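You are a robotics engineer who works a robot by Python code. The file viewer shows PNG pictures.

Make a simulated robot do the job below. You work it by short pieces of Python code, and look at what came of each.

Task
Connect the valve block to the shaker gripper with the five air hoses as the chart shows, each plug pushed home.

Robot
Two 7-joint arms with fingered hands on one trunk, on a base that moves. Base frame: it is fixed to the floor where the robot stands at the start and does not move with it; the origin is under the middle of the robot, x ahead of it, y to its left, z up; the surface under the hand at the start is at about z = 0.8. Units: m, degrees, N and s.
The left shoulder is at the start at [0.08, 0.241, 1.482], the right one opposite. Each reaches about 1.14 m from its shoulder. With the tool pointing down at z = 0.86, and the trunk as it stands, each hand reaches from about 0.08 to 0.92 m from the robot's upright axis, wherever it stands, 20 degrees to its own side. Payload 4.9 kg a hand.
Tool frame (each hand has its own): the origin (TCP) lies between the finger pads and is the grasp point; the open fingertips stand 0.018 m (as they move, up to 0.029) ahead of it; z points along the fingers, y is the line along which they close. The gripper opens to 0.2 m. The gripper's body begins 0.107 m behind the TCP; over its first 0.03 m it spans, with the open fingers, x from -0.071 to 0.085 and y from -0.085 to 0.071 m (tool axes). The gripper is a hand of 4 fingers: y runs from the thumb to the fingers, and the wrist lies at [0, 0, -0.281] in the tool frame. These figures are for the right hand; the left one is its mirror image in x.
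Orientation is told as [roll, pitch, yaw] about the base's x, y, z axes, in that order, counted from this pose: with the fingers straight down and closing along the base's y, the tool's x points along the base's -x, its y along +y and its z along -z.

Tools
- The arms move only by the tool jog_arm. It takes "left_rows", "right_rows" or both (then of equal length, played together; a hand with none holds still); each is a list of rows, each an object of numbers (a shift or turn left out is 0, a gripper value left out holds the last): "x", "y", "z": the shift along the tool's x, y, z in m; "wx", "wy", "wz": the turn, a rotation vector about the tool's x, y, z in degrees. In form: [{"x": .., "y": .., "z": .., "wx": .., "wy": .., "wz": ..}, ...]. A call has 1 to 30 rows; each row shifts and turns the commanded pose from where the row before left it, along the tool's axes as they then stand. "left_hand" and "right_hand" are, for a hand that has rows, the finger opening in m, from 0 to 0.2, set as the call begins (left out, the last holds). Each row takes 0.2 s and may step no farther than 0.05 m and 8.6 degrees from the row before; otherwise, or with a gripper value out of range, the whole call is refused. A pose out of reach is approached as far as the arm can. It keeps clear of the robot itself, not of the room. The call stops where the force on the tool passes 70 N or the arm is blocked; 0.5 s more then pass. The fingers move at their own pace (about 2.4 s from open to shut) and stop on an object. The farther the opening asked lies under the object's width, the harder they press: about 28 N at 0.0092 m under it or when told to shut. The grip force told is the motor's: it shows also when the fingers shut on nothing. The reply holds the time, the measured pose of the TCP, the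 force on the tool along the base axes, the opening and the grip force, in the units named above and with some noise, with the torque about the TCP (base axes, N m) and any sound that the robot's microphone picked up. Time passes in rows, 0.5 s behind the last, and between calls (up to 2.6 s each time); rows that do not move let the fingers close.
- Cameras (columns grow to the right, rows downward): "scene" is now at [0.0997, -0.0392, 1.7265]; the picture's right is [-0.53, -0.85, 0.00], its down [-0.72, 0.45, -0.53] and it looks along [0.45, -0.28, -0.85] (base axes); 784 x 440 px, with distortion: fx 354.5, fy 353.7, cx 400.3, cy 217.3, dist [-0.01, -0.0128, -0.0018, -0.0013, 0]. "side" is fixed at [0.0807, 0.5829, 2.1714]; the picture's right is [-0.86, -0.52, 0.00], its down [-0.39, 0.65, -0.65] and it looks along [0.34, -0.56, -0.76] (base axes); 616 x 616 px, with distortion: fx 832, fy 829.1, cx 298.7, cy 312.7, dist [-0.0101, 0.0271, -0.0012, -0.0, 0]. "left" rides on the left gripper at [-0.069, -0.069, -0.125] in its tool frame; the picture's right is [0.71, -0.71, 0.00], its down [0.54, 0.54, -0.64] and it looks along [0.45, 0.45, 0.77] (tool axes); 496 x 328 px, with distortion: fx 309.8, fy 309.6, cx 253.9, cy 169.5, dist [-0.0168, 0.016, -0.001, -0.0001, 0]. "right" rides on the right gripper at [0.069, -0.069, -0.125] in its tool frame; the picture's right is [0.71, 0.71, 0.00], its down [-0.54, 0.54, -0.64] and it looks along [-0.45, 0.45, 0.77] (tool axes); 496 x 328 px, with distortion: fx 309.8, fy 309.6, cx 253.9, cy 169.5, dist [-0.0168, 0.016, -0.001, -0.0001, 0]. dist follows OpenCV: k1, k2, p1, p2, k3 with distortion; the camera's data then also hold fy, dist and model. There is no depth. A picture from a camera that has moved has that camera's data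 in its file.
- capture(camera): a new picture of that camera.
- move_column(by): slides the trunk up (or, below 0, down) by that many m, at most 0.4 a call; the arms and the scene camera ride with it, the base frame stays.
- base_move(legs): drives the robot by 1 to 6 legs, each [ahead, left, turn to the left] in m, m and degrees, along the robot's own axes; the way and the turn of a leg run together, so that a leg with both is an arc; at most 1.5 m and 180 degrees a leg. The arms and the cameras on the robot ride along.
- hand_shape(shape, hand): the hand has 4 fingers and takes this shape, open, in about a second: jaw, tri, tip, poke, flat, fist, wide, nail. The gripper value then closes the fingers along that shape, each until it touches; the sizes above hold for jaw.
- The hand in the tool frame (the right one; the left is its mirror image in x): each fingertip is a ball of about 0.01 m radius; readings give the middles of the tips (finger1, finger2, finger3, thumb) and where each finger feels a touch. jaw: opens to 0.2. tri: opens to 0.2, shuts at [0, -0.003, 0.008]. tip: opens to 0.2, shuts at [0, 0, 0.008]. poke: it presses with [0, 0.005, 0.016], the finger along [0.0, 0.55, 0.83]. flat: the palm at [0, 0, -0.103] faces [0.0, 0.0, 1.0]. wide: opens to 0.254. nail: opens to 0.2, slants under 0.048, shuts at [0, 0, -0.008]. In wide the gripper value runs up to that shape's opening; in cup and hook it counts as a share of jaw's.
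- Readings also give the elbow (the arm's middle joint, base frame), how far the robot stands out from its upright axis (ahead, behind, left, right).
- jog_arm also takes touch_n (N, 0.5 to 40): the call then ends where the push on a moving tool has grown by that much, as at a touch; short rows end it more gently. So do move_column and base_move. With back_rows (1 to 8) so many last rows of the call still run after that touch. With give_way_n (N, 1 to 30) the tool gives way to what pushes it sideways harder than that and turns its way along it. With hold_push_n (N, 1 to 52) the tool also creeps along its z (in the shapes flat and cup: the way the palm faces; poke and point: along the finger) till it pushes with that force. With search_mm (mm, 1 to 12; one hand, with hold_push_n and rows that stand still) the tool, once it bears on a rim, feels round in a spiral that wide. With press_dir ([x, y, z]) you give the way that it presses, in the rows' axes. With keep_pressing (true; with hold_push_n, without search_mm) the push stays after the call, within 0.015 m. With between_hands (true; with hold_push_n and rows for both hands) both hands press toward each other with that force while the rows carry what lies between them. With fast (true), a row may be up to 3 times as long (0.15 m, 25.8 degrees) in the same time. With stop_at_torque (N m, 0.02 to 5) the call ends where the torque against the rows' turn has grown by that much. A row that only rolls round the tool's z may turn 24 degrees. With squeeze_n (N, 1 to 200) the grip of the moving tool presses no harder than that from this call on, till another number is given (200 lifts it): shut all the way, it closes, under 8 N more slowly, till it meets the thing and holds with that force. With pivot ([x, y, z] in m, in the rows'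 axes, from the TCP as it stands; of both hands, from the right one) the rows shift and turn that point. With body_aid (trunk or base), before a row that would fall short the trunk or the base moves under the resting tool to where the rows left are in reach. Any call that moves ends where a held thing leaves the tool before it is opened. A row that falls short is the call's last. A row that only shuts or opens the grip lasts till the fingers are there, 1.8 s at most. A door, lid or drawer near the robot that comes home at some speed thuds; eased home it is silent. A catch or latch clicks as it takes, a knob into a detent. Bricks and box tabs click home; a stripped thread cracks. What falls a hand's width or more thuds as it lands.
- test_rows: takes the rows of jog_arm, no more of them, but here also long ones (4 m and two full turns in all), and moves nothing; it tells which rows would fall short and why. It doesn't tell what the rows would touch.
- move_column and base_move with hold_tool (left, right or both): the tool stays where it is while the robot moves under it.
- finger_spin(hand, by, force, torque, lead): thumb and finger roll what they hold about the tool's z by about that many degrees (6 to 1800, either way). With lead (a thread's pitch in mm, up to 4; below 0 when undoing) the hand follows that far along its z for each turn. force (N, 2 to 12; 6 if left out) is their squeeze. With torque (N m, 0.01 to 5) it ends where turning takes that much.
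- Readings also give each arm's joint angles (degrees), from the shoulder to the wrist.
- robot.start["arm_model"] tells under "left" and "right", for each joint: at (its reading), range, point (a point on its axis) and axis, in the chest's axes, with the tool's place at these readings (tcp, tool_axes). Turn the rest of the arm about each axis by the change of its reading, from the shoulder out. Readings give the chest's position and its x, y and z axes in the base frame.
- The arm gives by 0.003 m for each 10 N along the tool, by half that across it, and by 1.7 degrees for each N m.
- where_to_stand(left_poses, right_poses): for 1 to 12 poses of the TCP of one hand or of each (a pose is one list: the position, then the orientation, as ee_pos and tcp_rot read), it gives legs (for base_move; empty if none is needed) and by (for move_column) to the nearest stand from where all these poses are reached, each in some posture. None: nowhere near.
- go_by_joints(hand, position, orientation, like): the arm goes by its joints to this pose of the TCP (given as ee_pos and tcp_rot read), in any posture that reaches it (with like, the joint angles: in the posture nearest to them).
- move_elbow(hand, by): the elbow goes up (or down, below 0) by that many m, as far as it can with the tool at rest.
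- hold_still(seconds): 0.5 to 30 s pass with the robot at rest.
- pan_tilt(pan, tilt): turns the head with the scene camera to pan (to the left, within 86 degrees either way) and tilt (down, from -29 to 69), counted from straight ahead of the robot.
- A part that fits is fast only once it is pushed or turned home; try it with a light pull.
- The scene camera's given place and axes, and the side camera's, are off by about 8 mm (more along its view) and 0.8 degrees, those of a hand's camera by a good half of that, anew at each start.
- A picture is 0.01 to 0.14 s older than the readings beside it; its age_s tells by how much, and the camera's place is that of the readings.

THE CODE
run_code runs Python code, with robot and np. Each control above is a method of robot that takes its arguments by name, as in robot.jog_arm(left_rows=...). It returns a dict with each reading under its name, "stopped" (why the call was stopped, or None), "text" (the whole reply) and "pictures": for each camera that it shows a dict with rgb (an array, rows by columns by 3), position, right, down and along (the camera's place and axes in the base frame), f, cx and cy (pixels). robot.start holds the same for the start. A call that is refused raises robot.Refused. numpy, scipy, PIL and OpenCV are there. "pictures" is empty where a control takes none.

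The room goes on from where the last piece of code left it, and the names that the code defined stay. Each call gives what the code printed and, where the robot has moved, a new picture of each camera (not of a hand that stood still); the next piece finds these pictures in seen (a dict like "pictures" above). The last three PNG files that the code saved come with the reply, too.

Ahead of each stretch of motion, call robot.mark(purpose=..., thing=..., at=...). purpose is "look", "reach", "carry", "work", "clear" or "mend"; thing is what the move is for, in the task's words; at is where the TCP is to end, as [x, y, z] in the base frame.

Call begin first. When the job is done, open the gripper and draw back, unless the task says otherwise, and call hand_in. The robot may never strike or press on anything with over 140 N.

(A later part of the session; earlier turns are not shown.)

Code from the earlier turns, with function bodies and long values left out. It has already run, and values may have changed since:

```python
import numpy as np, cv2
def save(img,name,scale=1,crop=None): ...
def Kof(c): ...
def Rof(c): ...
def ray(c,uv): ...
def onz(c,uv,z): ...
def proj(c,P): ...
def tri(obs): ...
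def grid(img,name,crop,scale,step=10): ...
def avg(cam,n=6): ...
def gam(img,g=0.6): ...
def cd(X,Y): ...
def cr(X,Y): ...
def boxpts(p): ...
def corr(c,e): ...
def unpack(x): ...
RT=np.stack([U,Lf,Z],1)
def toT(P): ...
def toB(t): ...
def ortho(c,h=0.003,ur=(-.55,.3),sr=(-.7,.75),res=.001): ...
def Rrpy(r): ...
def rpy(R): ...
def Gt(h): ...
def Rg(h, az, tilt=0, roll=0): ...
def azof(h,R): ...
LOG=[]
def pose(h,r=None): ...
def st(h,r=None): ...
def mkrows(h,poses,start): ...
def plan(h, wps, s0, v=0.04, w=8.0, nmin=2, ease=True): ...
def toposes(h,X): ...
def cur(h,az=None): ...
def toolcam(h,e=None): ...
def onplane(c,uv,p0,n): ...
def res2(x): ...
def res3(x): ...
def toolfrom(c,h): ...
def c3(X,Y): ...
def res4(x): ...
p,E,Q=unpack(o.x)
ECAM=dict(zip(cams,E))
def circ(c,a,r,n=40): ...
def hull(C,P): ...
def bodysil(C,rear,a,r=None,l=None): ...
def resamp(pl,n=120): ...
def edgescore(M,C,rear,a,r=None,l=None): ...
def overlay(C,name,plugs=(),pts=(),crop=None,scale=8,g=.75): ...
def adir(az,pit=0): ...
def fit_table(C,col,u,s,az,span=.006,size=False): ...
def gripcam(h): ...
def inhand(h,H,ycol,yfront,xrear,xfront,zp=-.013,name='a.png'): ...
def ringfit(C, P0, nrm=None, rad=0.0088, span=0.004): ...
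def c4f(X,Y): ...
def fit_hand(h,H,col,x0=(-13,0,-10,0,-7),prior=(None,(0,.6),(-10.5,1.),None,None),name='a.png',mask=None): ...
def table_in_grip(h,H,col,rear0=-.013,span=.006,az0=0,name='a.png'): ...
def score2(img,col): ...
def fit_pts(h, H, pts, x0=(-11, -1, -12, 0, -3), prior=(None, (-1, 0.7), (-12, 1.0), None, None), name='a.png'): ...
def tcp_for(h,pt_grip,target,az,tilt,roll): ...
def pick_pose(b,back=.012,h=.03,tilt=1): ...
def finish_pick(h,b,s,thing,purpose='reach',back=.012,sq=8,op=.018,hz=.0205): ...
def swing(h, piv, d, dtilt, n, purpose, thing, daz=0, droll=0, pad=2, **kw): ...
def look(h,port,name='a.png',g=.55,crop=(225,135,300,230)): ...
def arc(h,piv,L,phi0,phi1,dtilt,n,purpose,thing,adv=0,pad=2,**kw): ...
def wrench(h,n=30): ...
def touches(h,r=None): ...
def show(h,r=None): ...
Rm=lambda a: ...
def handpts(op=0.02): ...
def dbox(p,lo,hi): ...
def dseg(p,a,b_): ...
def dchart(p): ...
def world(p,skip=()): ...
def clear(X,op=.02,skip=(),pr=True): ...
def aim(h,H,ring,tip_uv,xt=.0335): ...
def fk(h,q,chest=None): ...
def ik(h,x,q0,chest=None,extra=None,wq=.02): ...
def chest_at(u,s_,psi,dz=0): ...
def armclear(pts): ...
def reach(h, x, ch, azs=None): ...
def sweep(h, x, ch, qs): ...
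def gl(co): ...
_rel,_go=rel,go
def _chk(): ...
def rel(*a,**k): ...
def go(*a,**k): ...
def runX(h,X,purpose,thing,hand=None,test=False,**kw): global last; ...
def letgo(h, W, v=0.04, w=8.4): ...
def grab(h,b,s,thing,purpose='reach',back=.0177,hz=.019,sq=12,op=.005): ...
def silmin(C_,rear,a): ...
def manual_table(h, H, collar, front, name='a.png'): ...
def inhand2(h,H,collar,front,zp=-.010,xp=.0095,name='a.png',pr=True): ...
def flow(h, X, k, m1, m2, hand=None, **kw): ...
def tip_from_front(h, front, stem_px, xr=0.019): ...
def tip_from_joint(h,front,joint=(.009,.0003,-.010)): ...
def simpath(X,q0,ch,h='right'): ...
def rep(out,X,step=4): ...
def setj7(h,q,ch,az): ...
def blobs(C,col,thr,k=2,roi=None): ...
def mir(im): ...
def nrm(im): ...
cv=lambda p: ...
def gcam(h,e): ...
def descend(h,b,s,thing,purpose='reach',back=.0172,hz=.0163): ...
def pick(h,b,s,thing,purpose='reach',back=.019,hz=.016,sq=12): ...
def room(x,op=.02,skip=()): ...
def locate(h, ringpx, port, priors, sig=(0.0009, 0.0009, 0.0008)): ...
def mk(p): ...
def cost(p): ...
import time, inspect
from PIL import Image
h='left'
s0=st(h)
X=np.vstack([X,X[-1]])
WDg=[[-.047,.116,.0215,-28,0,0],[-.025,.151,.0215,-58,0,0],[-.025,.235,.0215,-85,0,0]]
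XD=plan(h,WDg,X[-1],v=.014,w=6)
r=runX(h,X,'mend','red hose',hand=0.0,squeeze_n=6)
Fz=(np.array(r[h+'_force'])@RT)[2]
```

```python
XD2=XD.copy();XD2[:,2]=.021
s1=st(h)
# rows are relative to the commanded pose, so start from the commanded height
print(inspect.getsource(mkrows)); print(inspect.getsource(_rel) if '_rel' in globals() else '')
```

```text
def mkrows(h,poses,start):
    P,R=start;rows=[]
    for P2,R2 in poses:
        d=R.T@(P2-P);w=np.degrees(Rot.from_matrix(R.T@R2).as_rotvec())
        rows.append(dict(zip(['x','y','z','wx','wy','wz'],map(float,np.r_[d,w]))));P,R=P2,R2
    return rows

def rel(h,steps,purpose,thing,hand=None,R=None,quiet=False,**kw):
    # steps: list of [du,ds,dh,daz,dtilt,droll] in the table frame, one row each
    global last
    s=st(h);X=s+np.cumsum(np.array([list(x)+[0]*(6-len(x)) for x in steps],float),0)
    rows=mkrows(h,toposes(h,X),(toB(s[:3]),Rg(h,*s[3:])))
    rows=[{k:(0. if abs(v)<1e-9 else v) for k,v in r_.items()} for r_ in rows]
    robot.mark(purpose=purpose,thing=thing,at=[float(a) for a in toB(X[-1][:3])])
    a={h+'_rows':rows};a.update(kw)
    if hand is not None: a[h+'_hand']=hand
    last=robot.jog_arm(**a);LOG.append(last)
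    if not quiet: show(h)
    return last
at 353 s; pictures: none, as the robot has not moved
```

```python
XD2=XD.copy();XD2[:,2]=s1[2]-.0007
r=runX(h,XD2,'mend','red hose')
Hl,_=avg('left',3)
Image.fromarray(np.uint8(np.clip(Hl['rgb'],0,255))).resize((992,656),Image.LANCZOS).save('c.png')
```

```text
left T [ -0.0235   0.2346   0.0223 -85.1034   0.6364   0.495 ] F(T) [ 0.2 -1.9  4.8]  M [ 0.01 -0.03  0.02] open 0.0002 grip 5.9
  j [43.2, 74.6, -122.0, 78.2, 79.0, -55.5, -78.1] elbow [-0.268  0.482  0.539] stopped None t 356.5 
  tips [[-5.5, -8.3, -9.8], [8.6, -8.1, -10.2], [8.6, 7.1, -9.7], [-5.4, 5.1, -8.8]]
  touch [None, None, None, None]
at 357 s; pictures: scene, left, side, c.png
```

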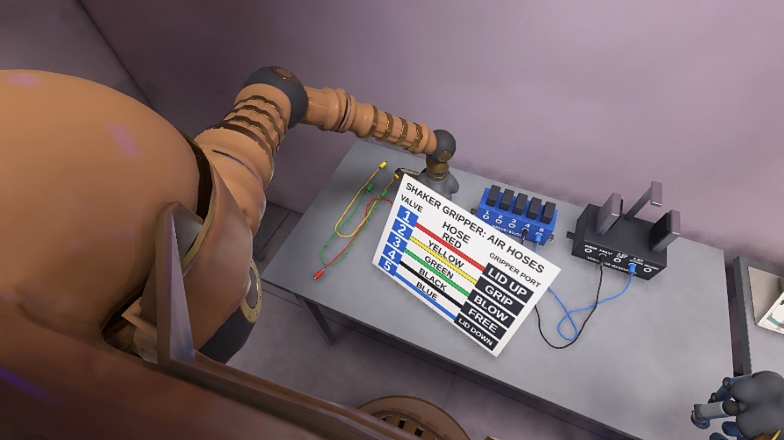

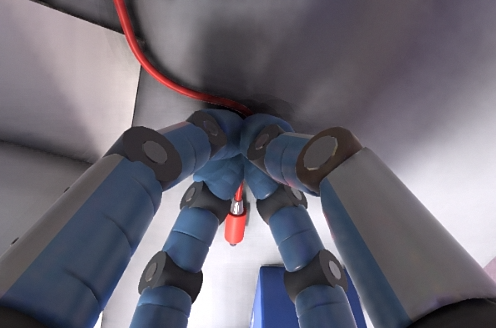

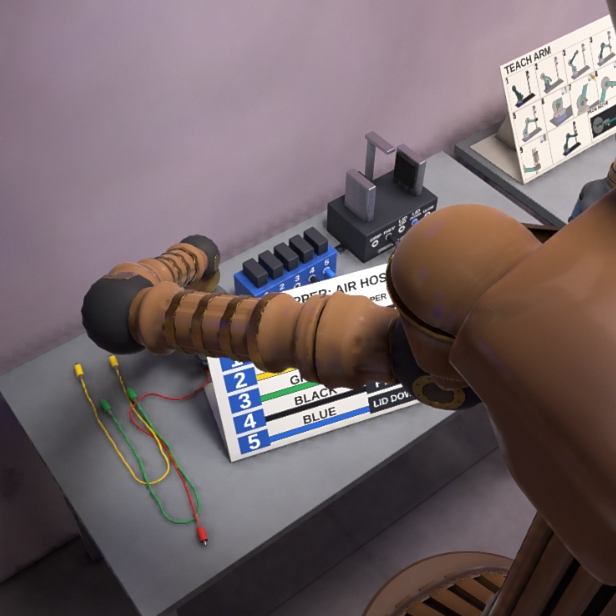

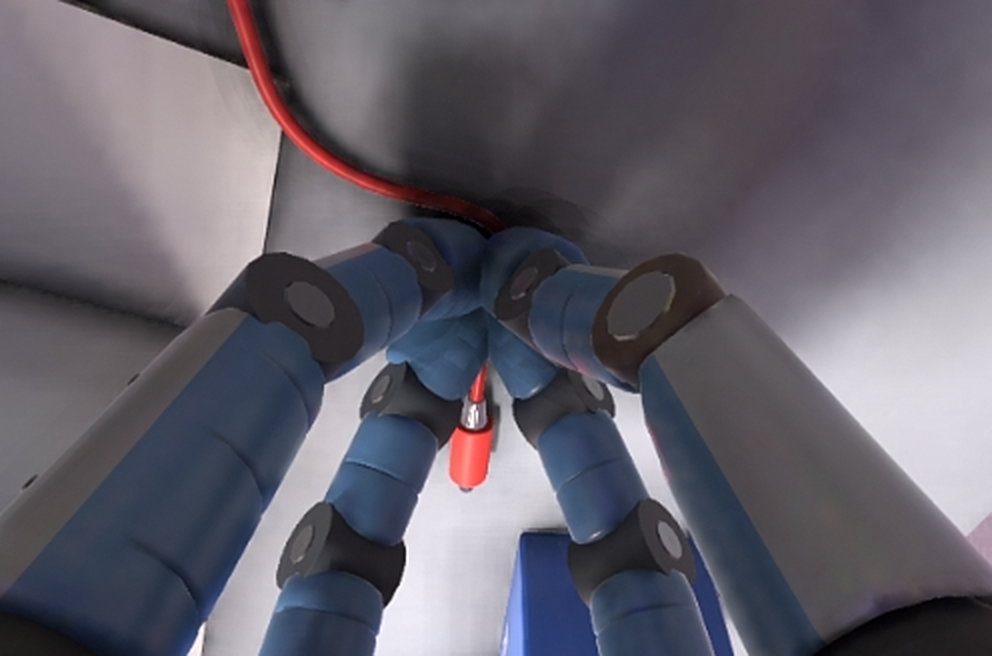

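```python
b,c,s=table_in_grip(h,Hl,'red',rear0=.058,span=.009,az0=-8)
print(b, room([*(np.array(b[:2])-adir(b[2])[:2]*.0175),.018,b[2],0,0],.02))
crop=Hl['rgb'][170:260,205:275]
Image.fromarray(np.uint8(np.clip(crop,0,255))).resize((70*10,90*10),Image.BICUBIC).save('b.png')
```

```text
plug rear u,s,az [-25.23 177.   -92.04] score 0.232
tool [ -0.0232   0.236    0.0247 -85.1072   0.4661   0.4837] centre in grip frame [ 71.4  -8.7 -16.2] yaw -6.9
(np.float64(-0.025226334660244903), np.float64(0.17700364287952822), np.float64(-92.03579956156814)) 0.035701028485473255
at 357 s; pictures: a.png, b.png
```

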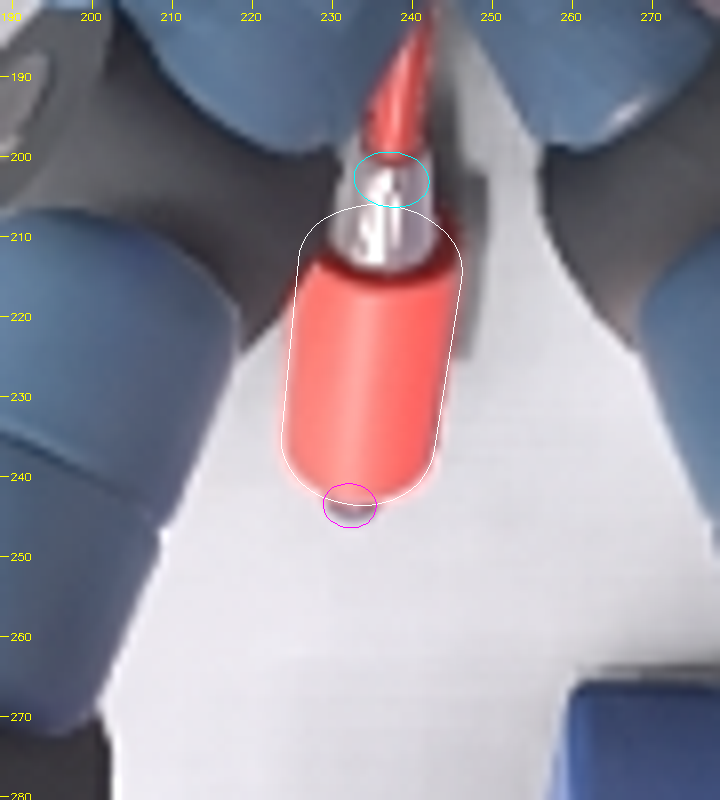

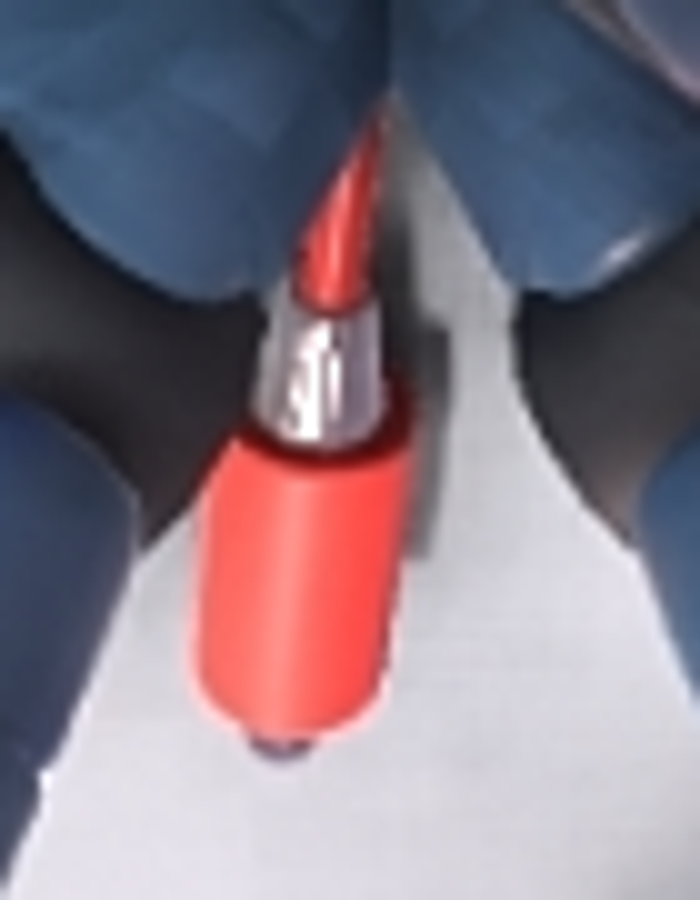

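```python
t=np.array([b[0],b[1],0])-adir(b[2])*.0175
s0=st(h)
X=np.vstack([s0+[0,0,.004,0,0,0],plan(h,[[t[0]+.0005,(t[1]+s0[1])/2+.005,.038,-89,0,0],[t[0],t[1],.038,b[2],0,0]],s0+[0,0,.004,0,0,0],v=.02,w=6)])
print(len(X))
r=runX(h,X,'reach','red plug',hand=.018)
Hl,_=avg('left',4)
b,c,s=table_in_grip(h,Hl,'red',rear0=.0175,span=.006)
```

```text
6
left T [ -0.0254   0.1951   0.0349 -91.9021  -0.495   -0.495 ] F(T) [ 0.1  0.5 -0.2]  M [0.01 0.03 0.03] open 0.0187 grip 0.1
  j [38.9, 75.3, -121.1, 78.1, 80.0, -57.8, -81.6] elbow [-0.255  0.454  0.547] stopped None t 358.2 
  tips [[-12.7, -12.1, -8.2], [13.6, -14.2, -8.1], [13.1, 13.8, -7.8], [-12.8, 13.5, -8.5]]
  touch [None, None, None, None]
plug rear u,s,az [-29.17 174.41 -83.16] score 0.013
tool [ -0.0238   0.1962   0.0353 -91.8978  -0.6196  -0.5554] centre in grip frame [ 35.1  -2.4 -25.9] yaw 8.7
at 358 s; pictures: scene, left, side, a.png
```

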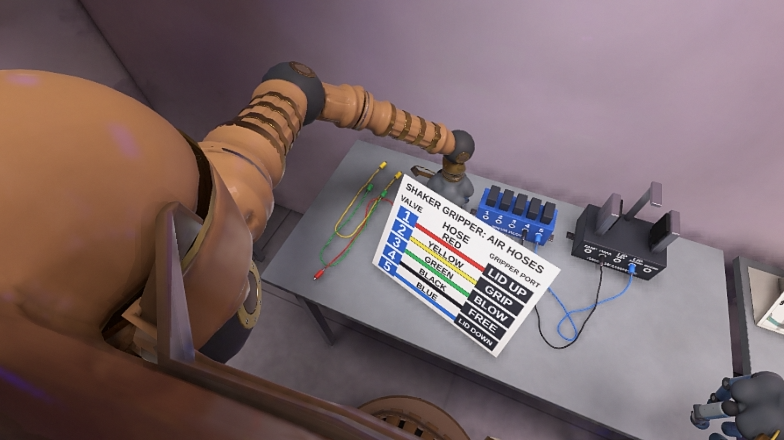

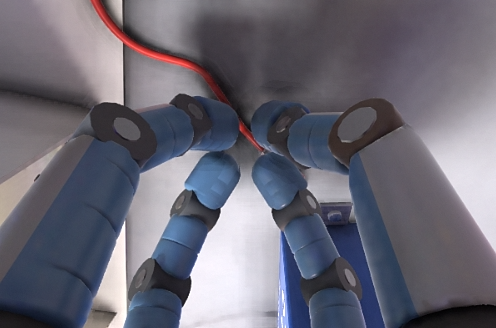

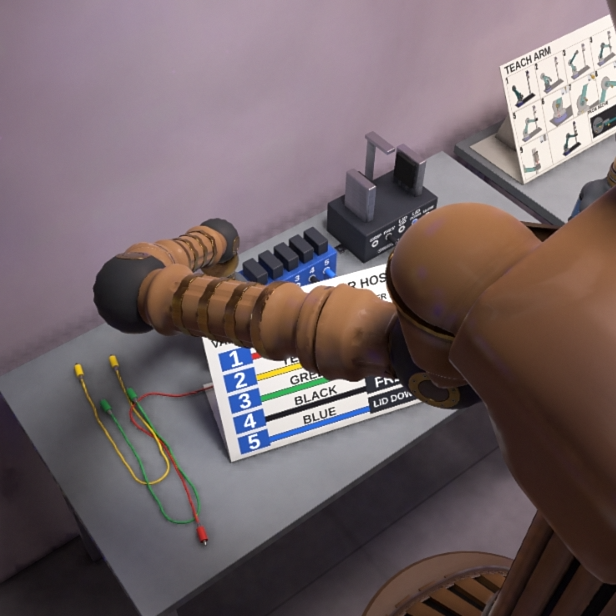

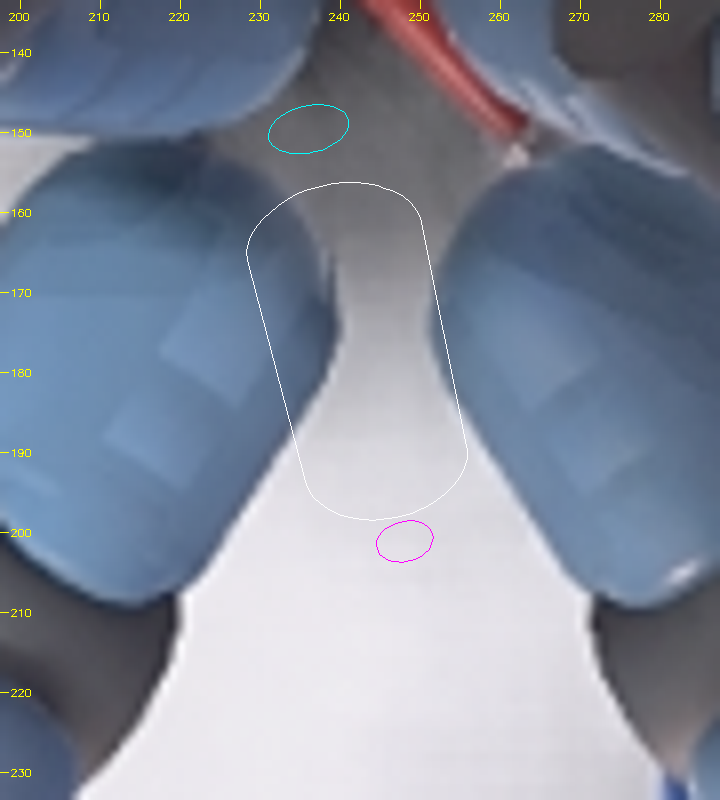

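```python
C=corr(Hl,ECAM[h])
Image.fromarray(np.uint8(np.clip(Hl['rgb'][40:230,130:340],0,255))).resize((210*5,190*5),Image.BICUBIC).save('b.png')
for px,hh_ in [((261.5,150.5),.009),((253,143),.008),((245,134),.007),((232,112),.005),((215,85),.0045),((200,68),.0045)]:
    print(px,toT(onz(C,px,.8+hh_)).round(4))
```

```text
(261.5, 150.5) [-0.0149  0.1832  0.009 ]
(253, 143) [-0.0199  0.1882  0.008 ]
(245, 134) [-0.0245  0.1941  0.007 ]
(232, 112) [-0.0312  0.2079  0.005 ]
(215, 85) [-0.0392  0.2242  0.0045]
(200, 68) [-0.0459  0.2338  0.0045]
at 358 s; pictures: b.png
```

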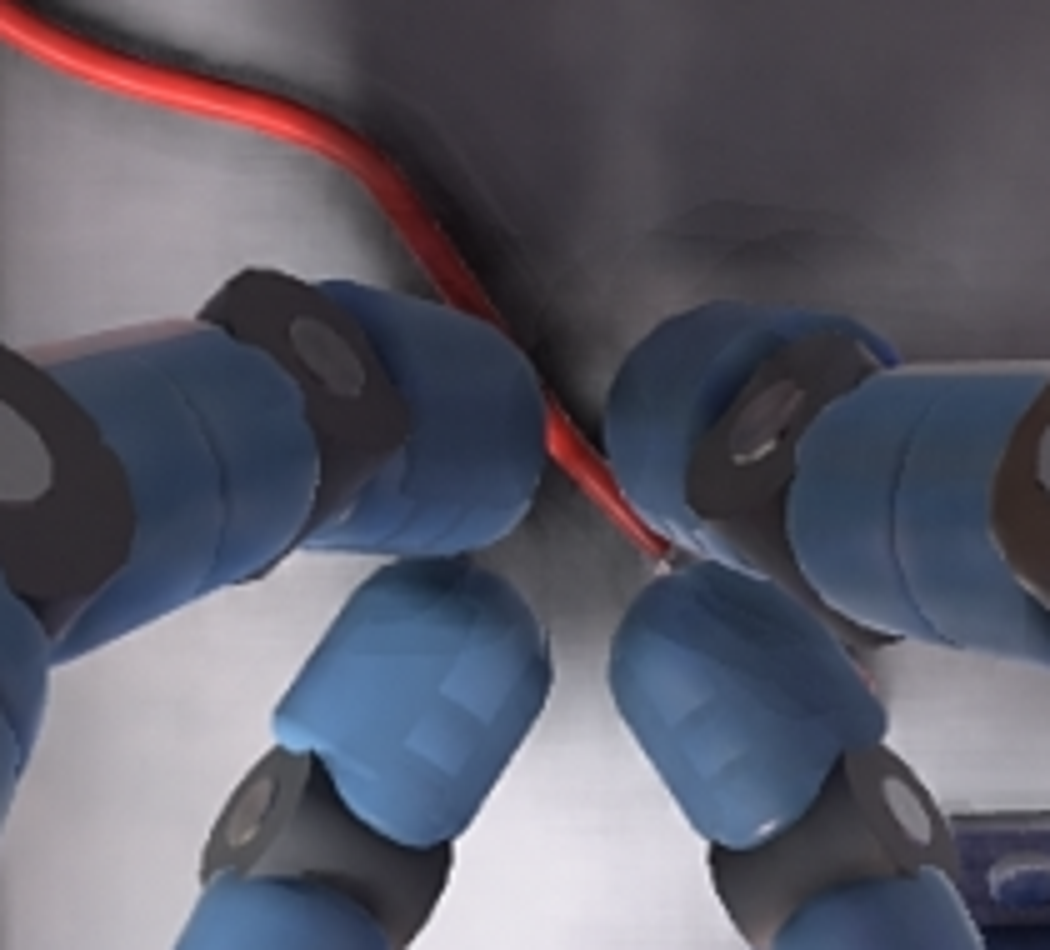

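```python
b=(-.008,.176,-46.)
t=np.array([b[0],b[1],0])-adir(b[2])*.0175
s0=st(h)
X=plan(h,[[t[0],t[1],.043,b[2],0,0]],s0,v=.02,w=8.4)
print([round(room(x,.018)*1e3) for x in X],room([t[0],t[1],.018,b[2],0,0],.018))
r=runX(h,X,'reach','red plug')
Hl,_=avg('left',4)
b,c,s=table_in_grip(h,Hl,'red',rear0=.0175,span=.006)
```

```text
[40, 41, 36, 33, 33, 29, 24, 22] 0.022226905275348628
left T [ -0.0198   0.1892   0.0445 -46.0999  -0.      -0.1414] F(T) [-0.4 -0.3  0.2]  M [ 0.02 -0.02  0.01] open 0.0187 grip 0.0
  j [39.9, 74.2, -118.4, 78.7, 78.2, -59.7, -35.9] elbow [-0.258  0.457  0.539] stopped None t 360.3 
  tips [[-12.7, -12.1, -8.2], [13.6, -14.2, -8.1], [13.1, 13.8, -7.8], [-12.8, 13.5, -8.5]]
  touch [None, None, None, None]
plug rear u,s,az [-10.31 176.24 -50.75] score 0.095
tool [ -0.02     0.1904   0.0435 -45.9545  -0.0343   0.0219] centre in grip frame [ 29.9  -4.  -34.5] yaw -4.8
at 360 s; pictures: scene, left, side, a.png
```

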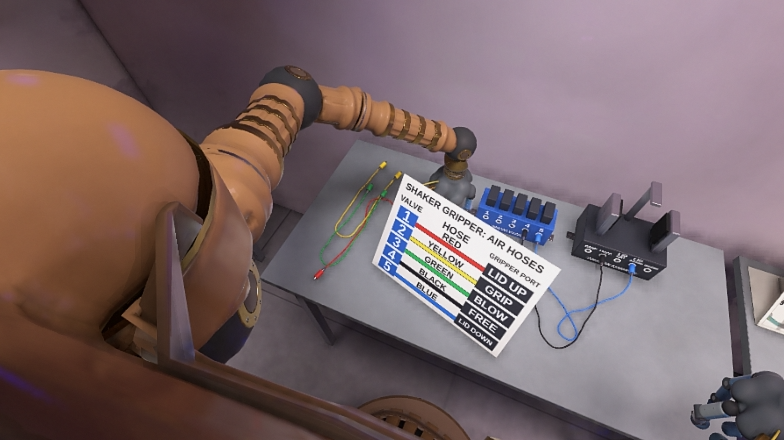

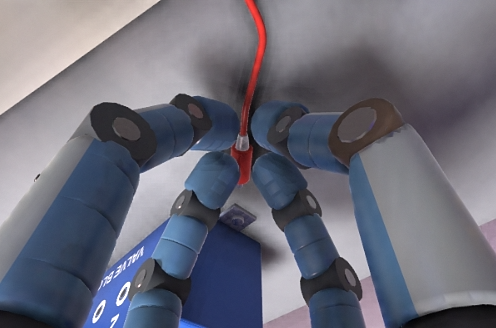

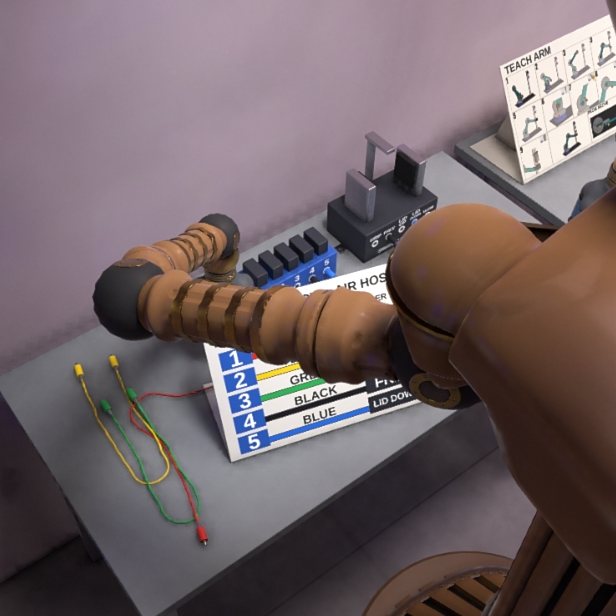

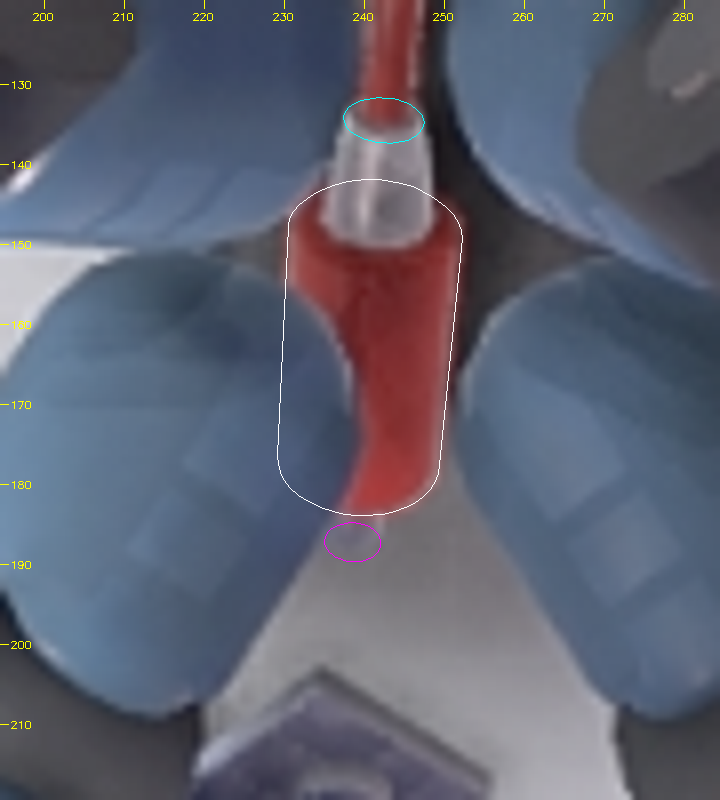

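```python
def brief(h,r,tag=''):
    s=st(h,r);F=np.array(r[h+'_force'])@RT
    t=(np.array(r[h+'_fingertips'])@Gt(h)*1000).round(0).astype(int).tolist()
    print(tag,r['time_s'],'u%.1f s%.1f h%.1f az%.0f ti%.0f'%(s[0]*1e3,s[1]*1e3,s[2]*1e3,s[3],s[4]),'F',F.round(1),'op',r[h+'_opening'],'g',r[h+'_gripper_force'],t,[None if x is None else np.round(x).astype(int).tolist() for x in touches(h,r)],r.get('heard',''),r['stopped'] or '')
def pickA(h,b,s,thing,back=.0172,hz=.0178,cmd=.005,sq=4,purpose='reach'):
    t=np.array([b[0],b[1],0])-adir(b[2])*back;d=np.r_[t[:2]-s[:2],hz-s[2]];da=(b[2]-s[3]+180)%360-180
    n=max(2,int(np.ceil(abs(d[2])/.008)));w=np.array([.6,.4]+[0]*(n-2));v=np.r_[np.ones(n-1),.6];v=v/v.sum()
    brief(h,rel(h,[[d[0]*k,d[1]*k,d[2]*j,da*k,-s[4]*k,-s[5]*k] for k,j in zip(w,v)],purpose,thing,quiet=True),'down')
    r=rel(h,[[0,0,0]]*2,purpose,thing,hand=cmd,squeeze_n=sq,quiet=True);brief(h,r,'pinch')
    if r[h+'_gripper_force']<2: return False
    r=rel(h,[[0,0,0],[0,0,.003],[0,0,.005],[0,0,.006],[0,0,.004]],'carry',thing,hand=0.,squeeze_n=12,quiet=True);brief(h,r,'lift')
    return r[h+'_opening']>.003
ok=pickA(h,b,s,'red plug');print(ok)
Hl,_=avg('left',2)
Image.fromarray(np.uint8(np.clip(Hl['rgb'][100:240,185:305],0,255))).resize((120*7,140*7),Image.BICUBIC).save('b.png')
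```

```text
down 361.3 u-20.2 s188.9 h19.1 az-51 ti0 F [-0.2  0.2  4. ] op 0.0184 g 0.0 [[-13, -12, -8], [14, -14, -8], [13, 14, -8], [-13, 14, -8]] [None, [12, -12, -19], None, [-15, 13, -19]]  
pinch 362.3 u-19.6 s187.2 h18.4 az-51 ti0 F [-0.2 -0.8  1.8] op 0.0092 g 3.8 [[-9, -8, -6], [8, -11, -7], [10, 11, -8], [-8, 8, -8]] [None, [8, -5, -12], [10, 6, -10], None]  
lift 363.5 u-20.0 s187.4 h18.2 az-51 ti0 F [ 0.2 -0.   0.8] op 0.0088 g 7.7 [[-8, -8, -7], [8, -9, -7], [7, 10, -6], [-8, 8, -8]] [None, None, [4, 6, -9], None]  stopped in row 1 (left hand): the held thing left the tool; the commanded pose is now the measured one
True
at 363 s; pictures: scene, left, side, b.png
```

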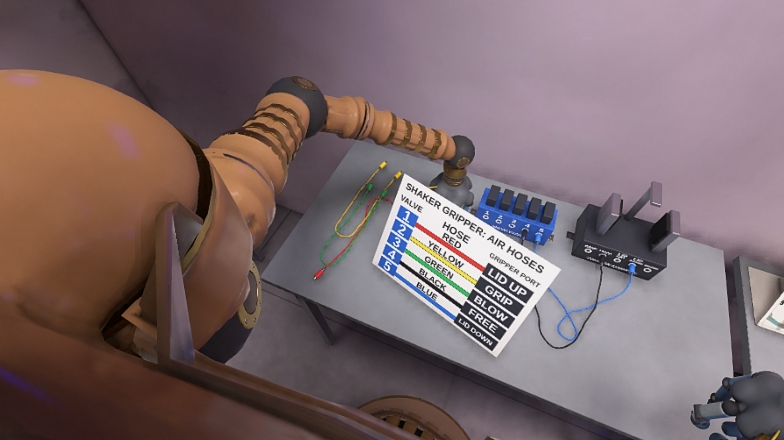

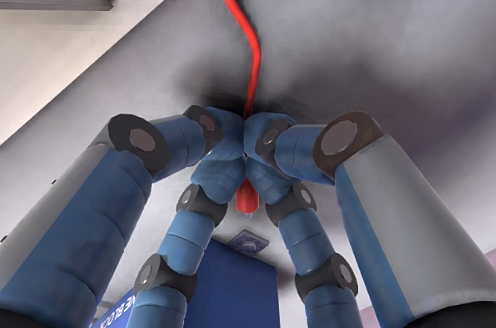

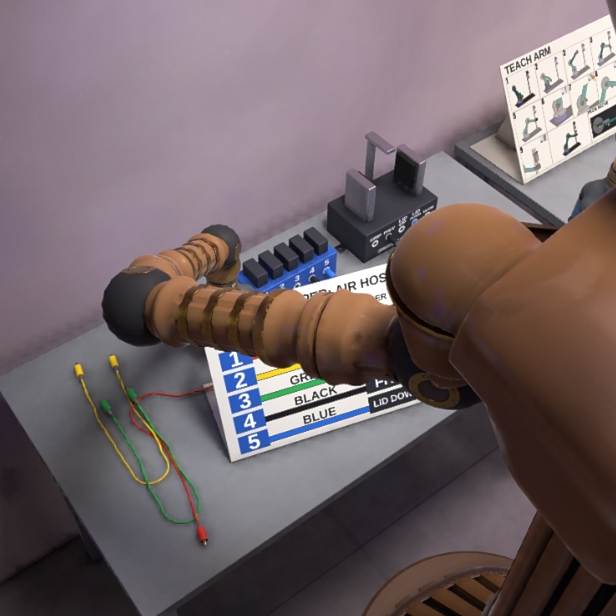

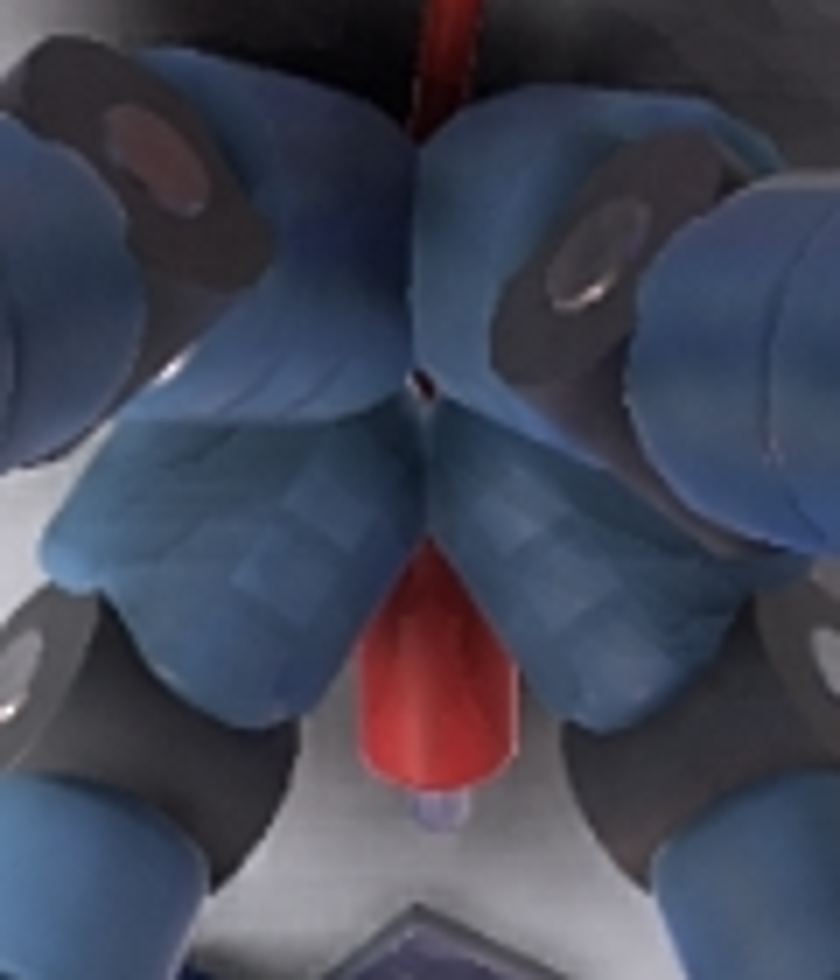

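```python
print({k:v for k,v in Hl.items() if k not in('rgb',)}.keys())
r=rel(h,[[0,0,.003],[0,0,.005],[0,0,.006],[0,0,.004]],'carry','red plug',quiet=True);brief(h,r,'lift')
Hl2,_=avg('left',2)
Image.fromarray(np.uint8(np.clip(Hl2['rgb'][100:240,185:305],0,255))).resize((120*7,140*7),Image.BICUBIC).save('b.png')
```

```text
dict_keys(['position', 'right', 'down', 'along', 'f', 'cx', 'cy', 'fy', 'dist', 'model', 'age_s'])
lift 364.4 u-20.6 s188.2 h23.2 az-51 ti0 F [-0.4 -0.4  0.2] op 0.0 g 2.9 [[-9, -9, -10], [9, -7, -10], [9, 9, -9], [-8, 8, -8]] [None, None, None, None]  stopped in row 3 (left hand): the held thing left the tool; the commanded pose is now the measured one
at 365 s; pictures: scene, left, side, b.png
```

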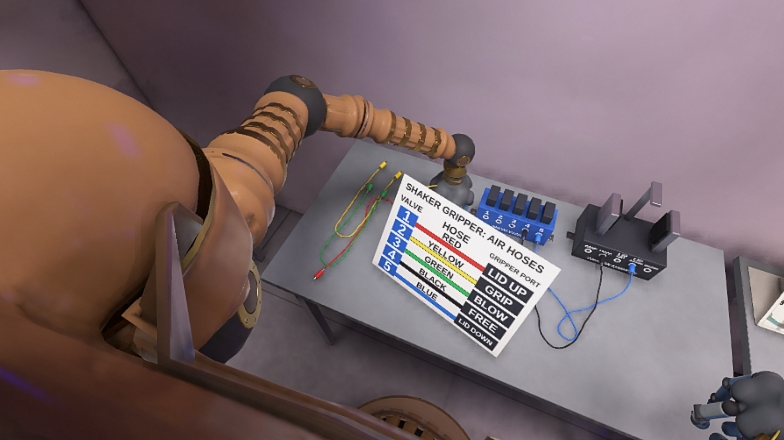

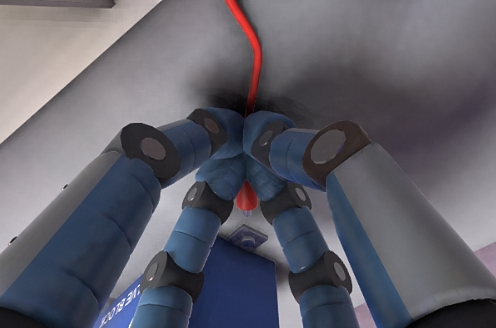

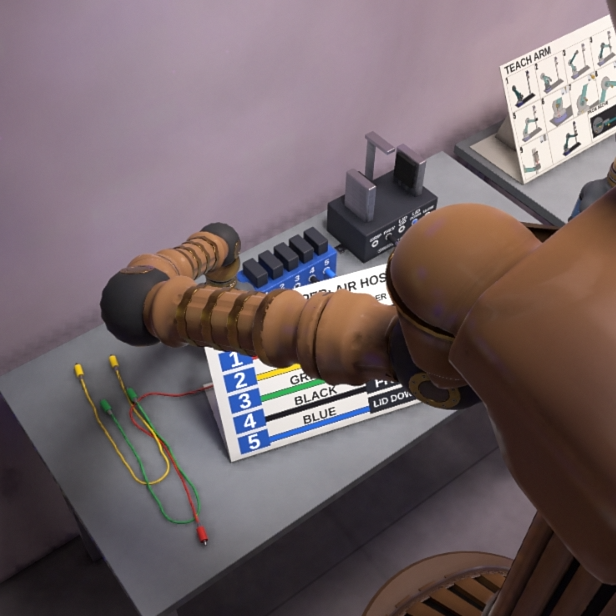

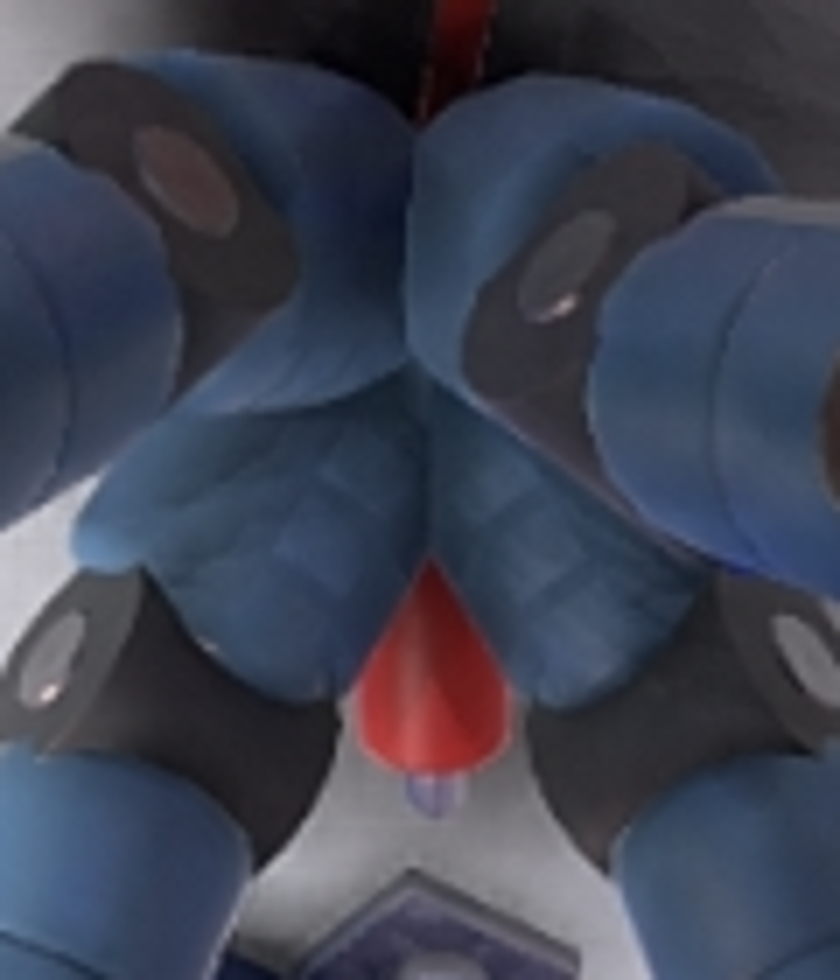

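```python
r=rel(h,[[0,0,.004],[0,0,.004],[.001,-.001,.002]],'mend','red plug',hand=.032,quiet=True);brief(h,r,'open')
Hl,_=avg('left',4)
b,c,s=table_in_grip(h,Hl,'red',rear0=.0175,span=.006)
t=np.array([b[0],b[1],0])-adir(b[2])*.0108
print('room',room([t[0],t[1],.018,b[2],0,0],.032))
for p in ['v1','v2','v3','g1','g3','g5']:
    print(p,Q[p],[ (ti,int(round(1e3*clear(np.array([Q[p][0]-.028,Q[p][1],.053,0,ti,0]),.02,pr=False)['chart'][0])),int(round(1e3*min(clear(np.array([Q[p][0]-.028,Q[p][1],.053,0,ti,0]),.02,pr=False)[k][0] for k in('valve','gripbox'))))) for ti in (14,18,20,22,25,28)])
```

```text
open 365.7 u-19.2 s187.2 h33.5 az-51 ti0 F [ 0.5  0.3 -0.4] op 0.0311 g 0.2 [[-18, -19, -8], [18, -18, -9], [18, 17, -8], [-18, 18, -9]] [None, None, None, None]  
plug rear u,s,az [ -6.96 173.5  -52.63] score 0.16
tool [ -0.0192   0.1881   0.0339 -50.917    0.176    0.0422] centre in grip frame [ 32.   -0.2 -25. ] yaw -1.7
room 0.016302903726394515
v1 [ 0.7382 -0.3872  0.8506] [(14, 825, 422), (18, 817, 413), (20, 813, 409), (22, 809, 406), (25, 804, 400), (28, 799, 396)]
v2 [ 0.7231 -0.4243  0.8506] [(14, 828, 407), (18, 820, 398), (20, 816, 394), (22, 813, 391), (25, 808, 386), (28, 803, 381)]
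v3 [ 0.7081 -0.4615  0.8506] [(14, 833, 395), (18, 825, 386), (20, 821, 382), (22, 818, 378), (25, 813, 373), (28, 808, 369)]
g1 [ 0.6254 -0.6654  0.851 ] [(14, 874, 395), (18, 869, 388), (20, 868, 385), (22, 866, 381), (25, 862, 377), (28, 851, 373)]
g3 [ 0.5953 -0.7397  0.851 ] [(14, 900, 423), (18, 896, 417), (20, 895, 414), (22, 893, 411), (25, 887, 408), (28, 878, 405)]
g5 [ 0.5652 -0.8141  0.851 ] [(14, 933, 463), (18, 929, 458), (20, 928, 456), (22, 926, 453), (25, 919, 450), (28, 910, 448)]
at 366 s; pictures: scene, left, side, a.png
```

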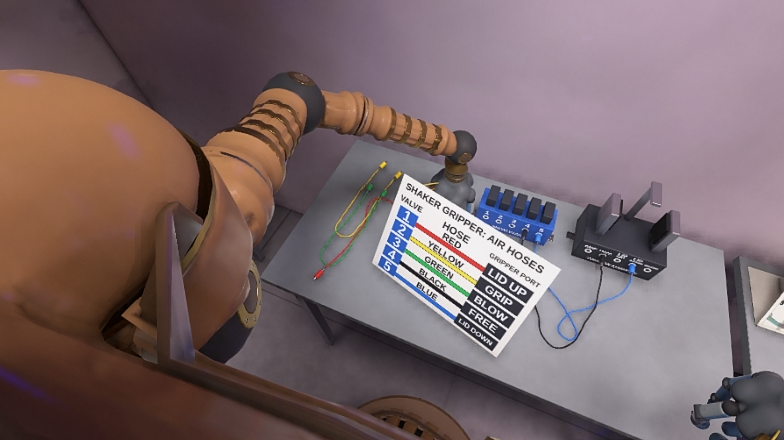

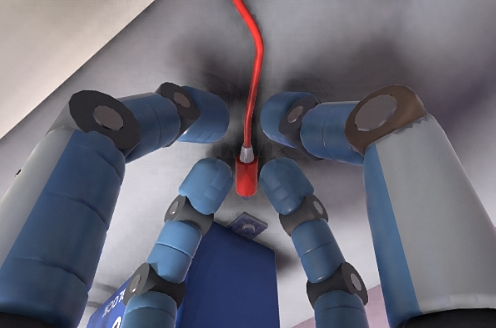

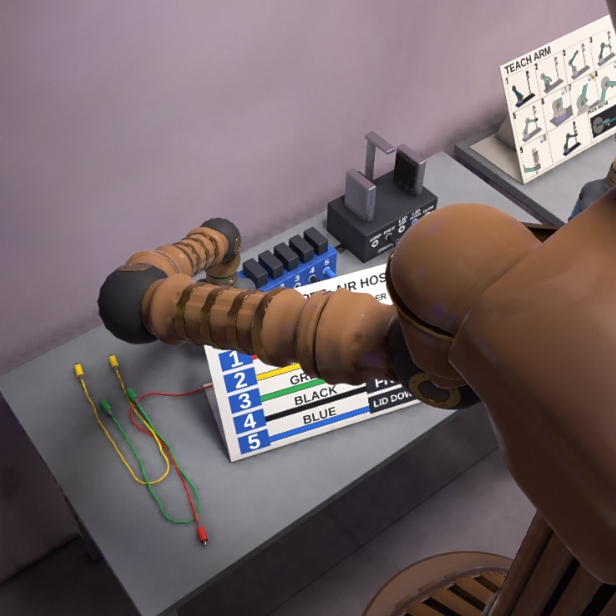

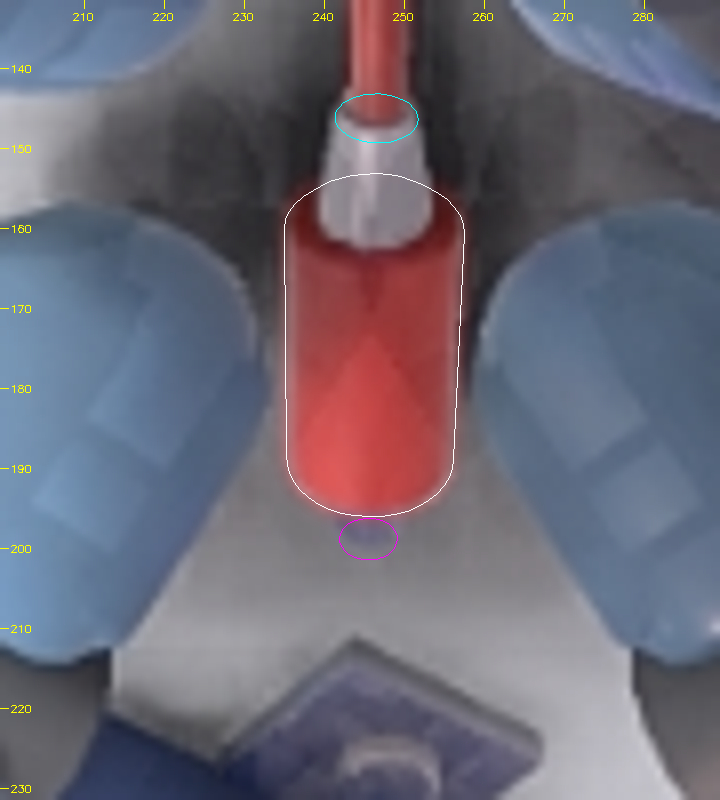

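```python
for p in ['v1','v2','v3','g1','g3','g5']:
    q=toT(Q[p]);o=[]
    for ti in (14,18,20,22,25,28):
        d=clear(np.array([q[0]-.028,q[1],.053,0,ti,0]),.02,pr=False);o.append((ti,int(round(1e3*d['chart'][0])),int(round(1e3*min(d['valve'][0],d['gripbox'][0])))))
    print(p,q.round(4),o)
def pickC(h,b,s,thing,tilt=7.,back=.0098,sq=7,purpose='reach',hz1=None,hz2=.017):
    hz1=hz1 or .0187+.018*np.sin(np.radians(tilt))
    t=np.array([b[0],b[1],0])-adir(b[2])*(back+.008*np.sin(np.radians(tilt)));d=np.r_[t[:2]-s[:2],hz1-s[2]];da=(b[2]-s[3]+180)%360-180
    n=max(3,int(np.ceil(abs(d[2])/.008)));w=np.array([.6,.4]+[0]*(n-2));v=np.r_[np.ones(n-1),.6];v=v/v.sum()
    brief(h,rel(h,[[d[0]*k,d[1]*k,d[2]*j,da*k,(tilt-s[4])*k,-s[5]*k] for k,j in zip(w,v)],purpose,thing,quiet=True),'down')
    e=hz2-hz1
    r=rel(h,[[0,0,e*.3],[0,0,e*.4],[0,0,e*.3]],purpose,thing,hand=.017,squeeze_n=sq,quiet=True);brief(h,r,'pinch')
    if r[h+'_gripper_force']<3: return False
    r=rel(h,[[0,0,.003],[0,0,.005],[0,0,.007],[0,0,.005]],'carry',thing,hand=.008,quiet=True);brief(h,r,'lift')
    return r[h+'_opening']>.014
ok=pickC(h,b,s,'red plug');print(ok)
Hl2,_=avg('left',4)
grid(Hl2['rgb'],'b.png',(205,120,290,230),10)
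```

```text
v1 [-0.0014  0.0747  0.0506] [(14, 40, -8), (18, 34, -5), (20, 26, -4), (22, 17, -3), (25, 5, -1), (28, -8, 1)]
v2 [-0.0014  0.0346  0.0506] [(14, 50, -8), (18, 45, -5), (20, 36, -4), (22, 27, -3), (25, 13, -1), (28, 0, 1)]
v3 [-0.0014 -0.0055  0.0506] [(14, 38, -8), (18, 29, -5), (20, 25, -4), (22, 21, -3), (25, 16, 0), (28, 8, 1)]
g1 [-0.0017 -0.2255  0.051 ] [(14, 145, -8), (18, 131, -5), (20, 124, -4), (22, 117, -3), (25, 108, -1), (28, 100, 1)]
g3 [-0.0018 -0.3057  0.051 ] [(14, 203, -8), (18, 194, -5), (20, 189, -4), (22, 184, -3), (25, 177, -1), (28, 172, 1)]
g5 [-0.0018 -0.3859  0.051 ] [(14, 264, -8), (18, 263, -5), (20, 261, -4), (22, 257, -3), (25, 252, 0), (28, 248, 1)]
down 366.8 u-12.7 s180.3 h20.0 az-53 ti7 F [-2.   1.7  4.8] op 0.0319 g 0.0 [[-18, -19, -8], [18, -18, -9], [18, 17, -8], [-18, 18, -7]] [[-21, -12, -19], None, None, [-23, 15, -19]]  
pinch 368.1 u-10.7 s179.5 h20.2 az-53 ti7 F [-0.2 -0.4  2.1] op 0.0203 g 5.0 [[-9, -9, -4], [9, -12, -6], [10, 13, -6], [-11, 10, -5]] [None, [9, -6, -10], [9, 7, -11], None]  stopped in row 3 (left hand): the held thing left the tool; the commanded pose is now the measured one
lift 370.2 u-10.9 s177.6 h39.8 az-53 ti7 F [-0.3  0.3 -0.2] op 0.0197 g 6.6 [[-9, -8, -3], [9, -11, -7], [9, 13, -6], [-10, 10, -5]] [None, [7, -7, -12], [8, 8, -12], None]  
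True
at 370 s; pictures: scene, left, side, b.png
```

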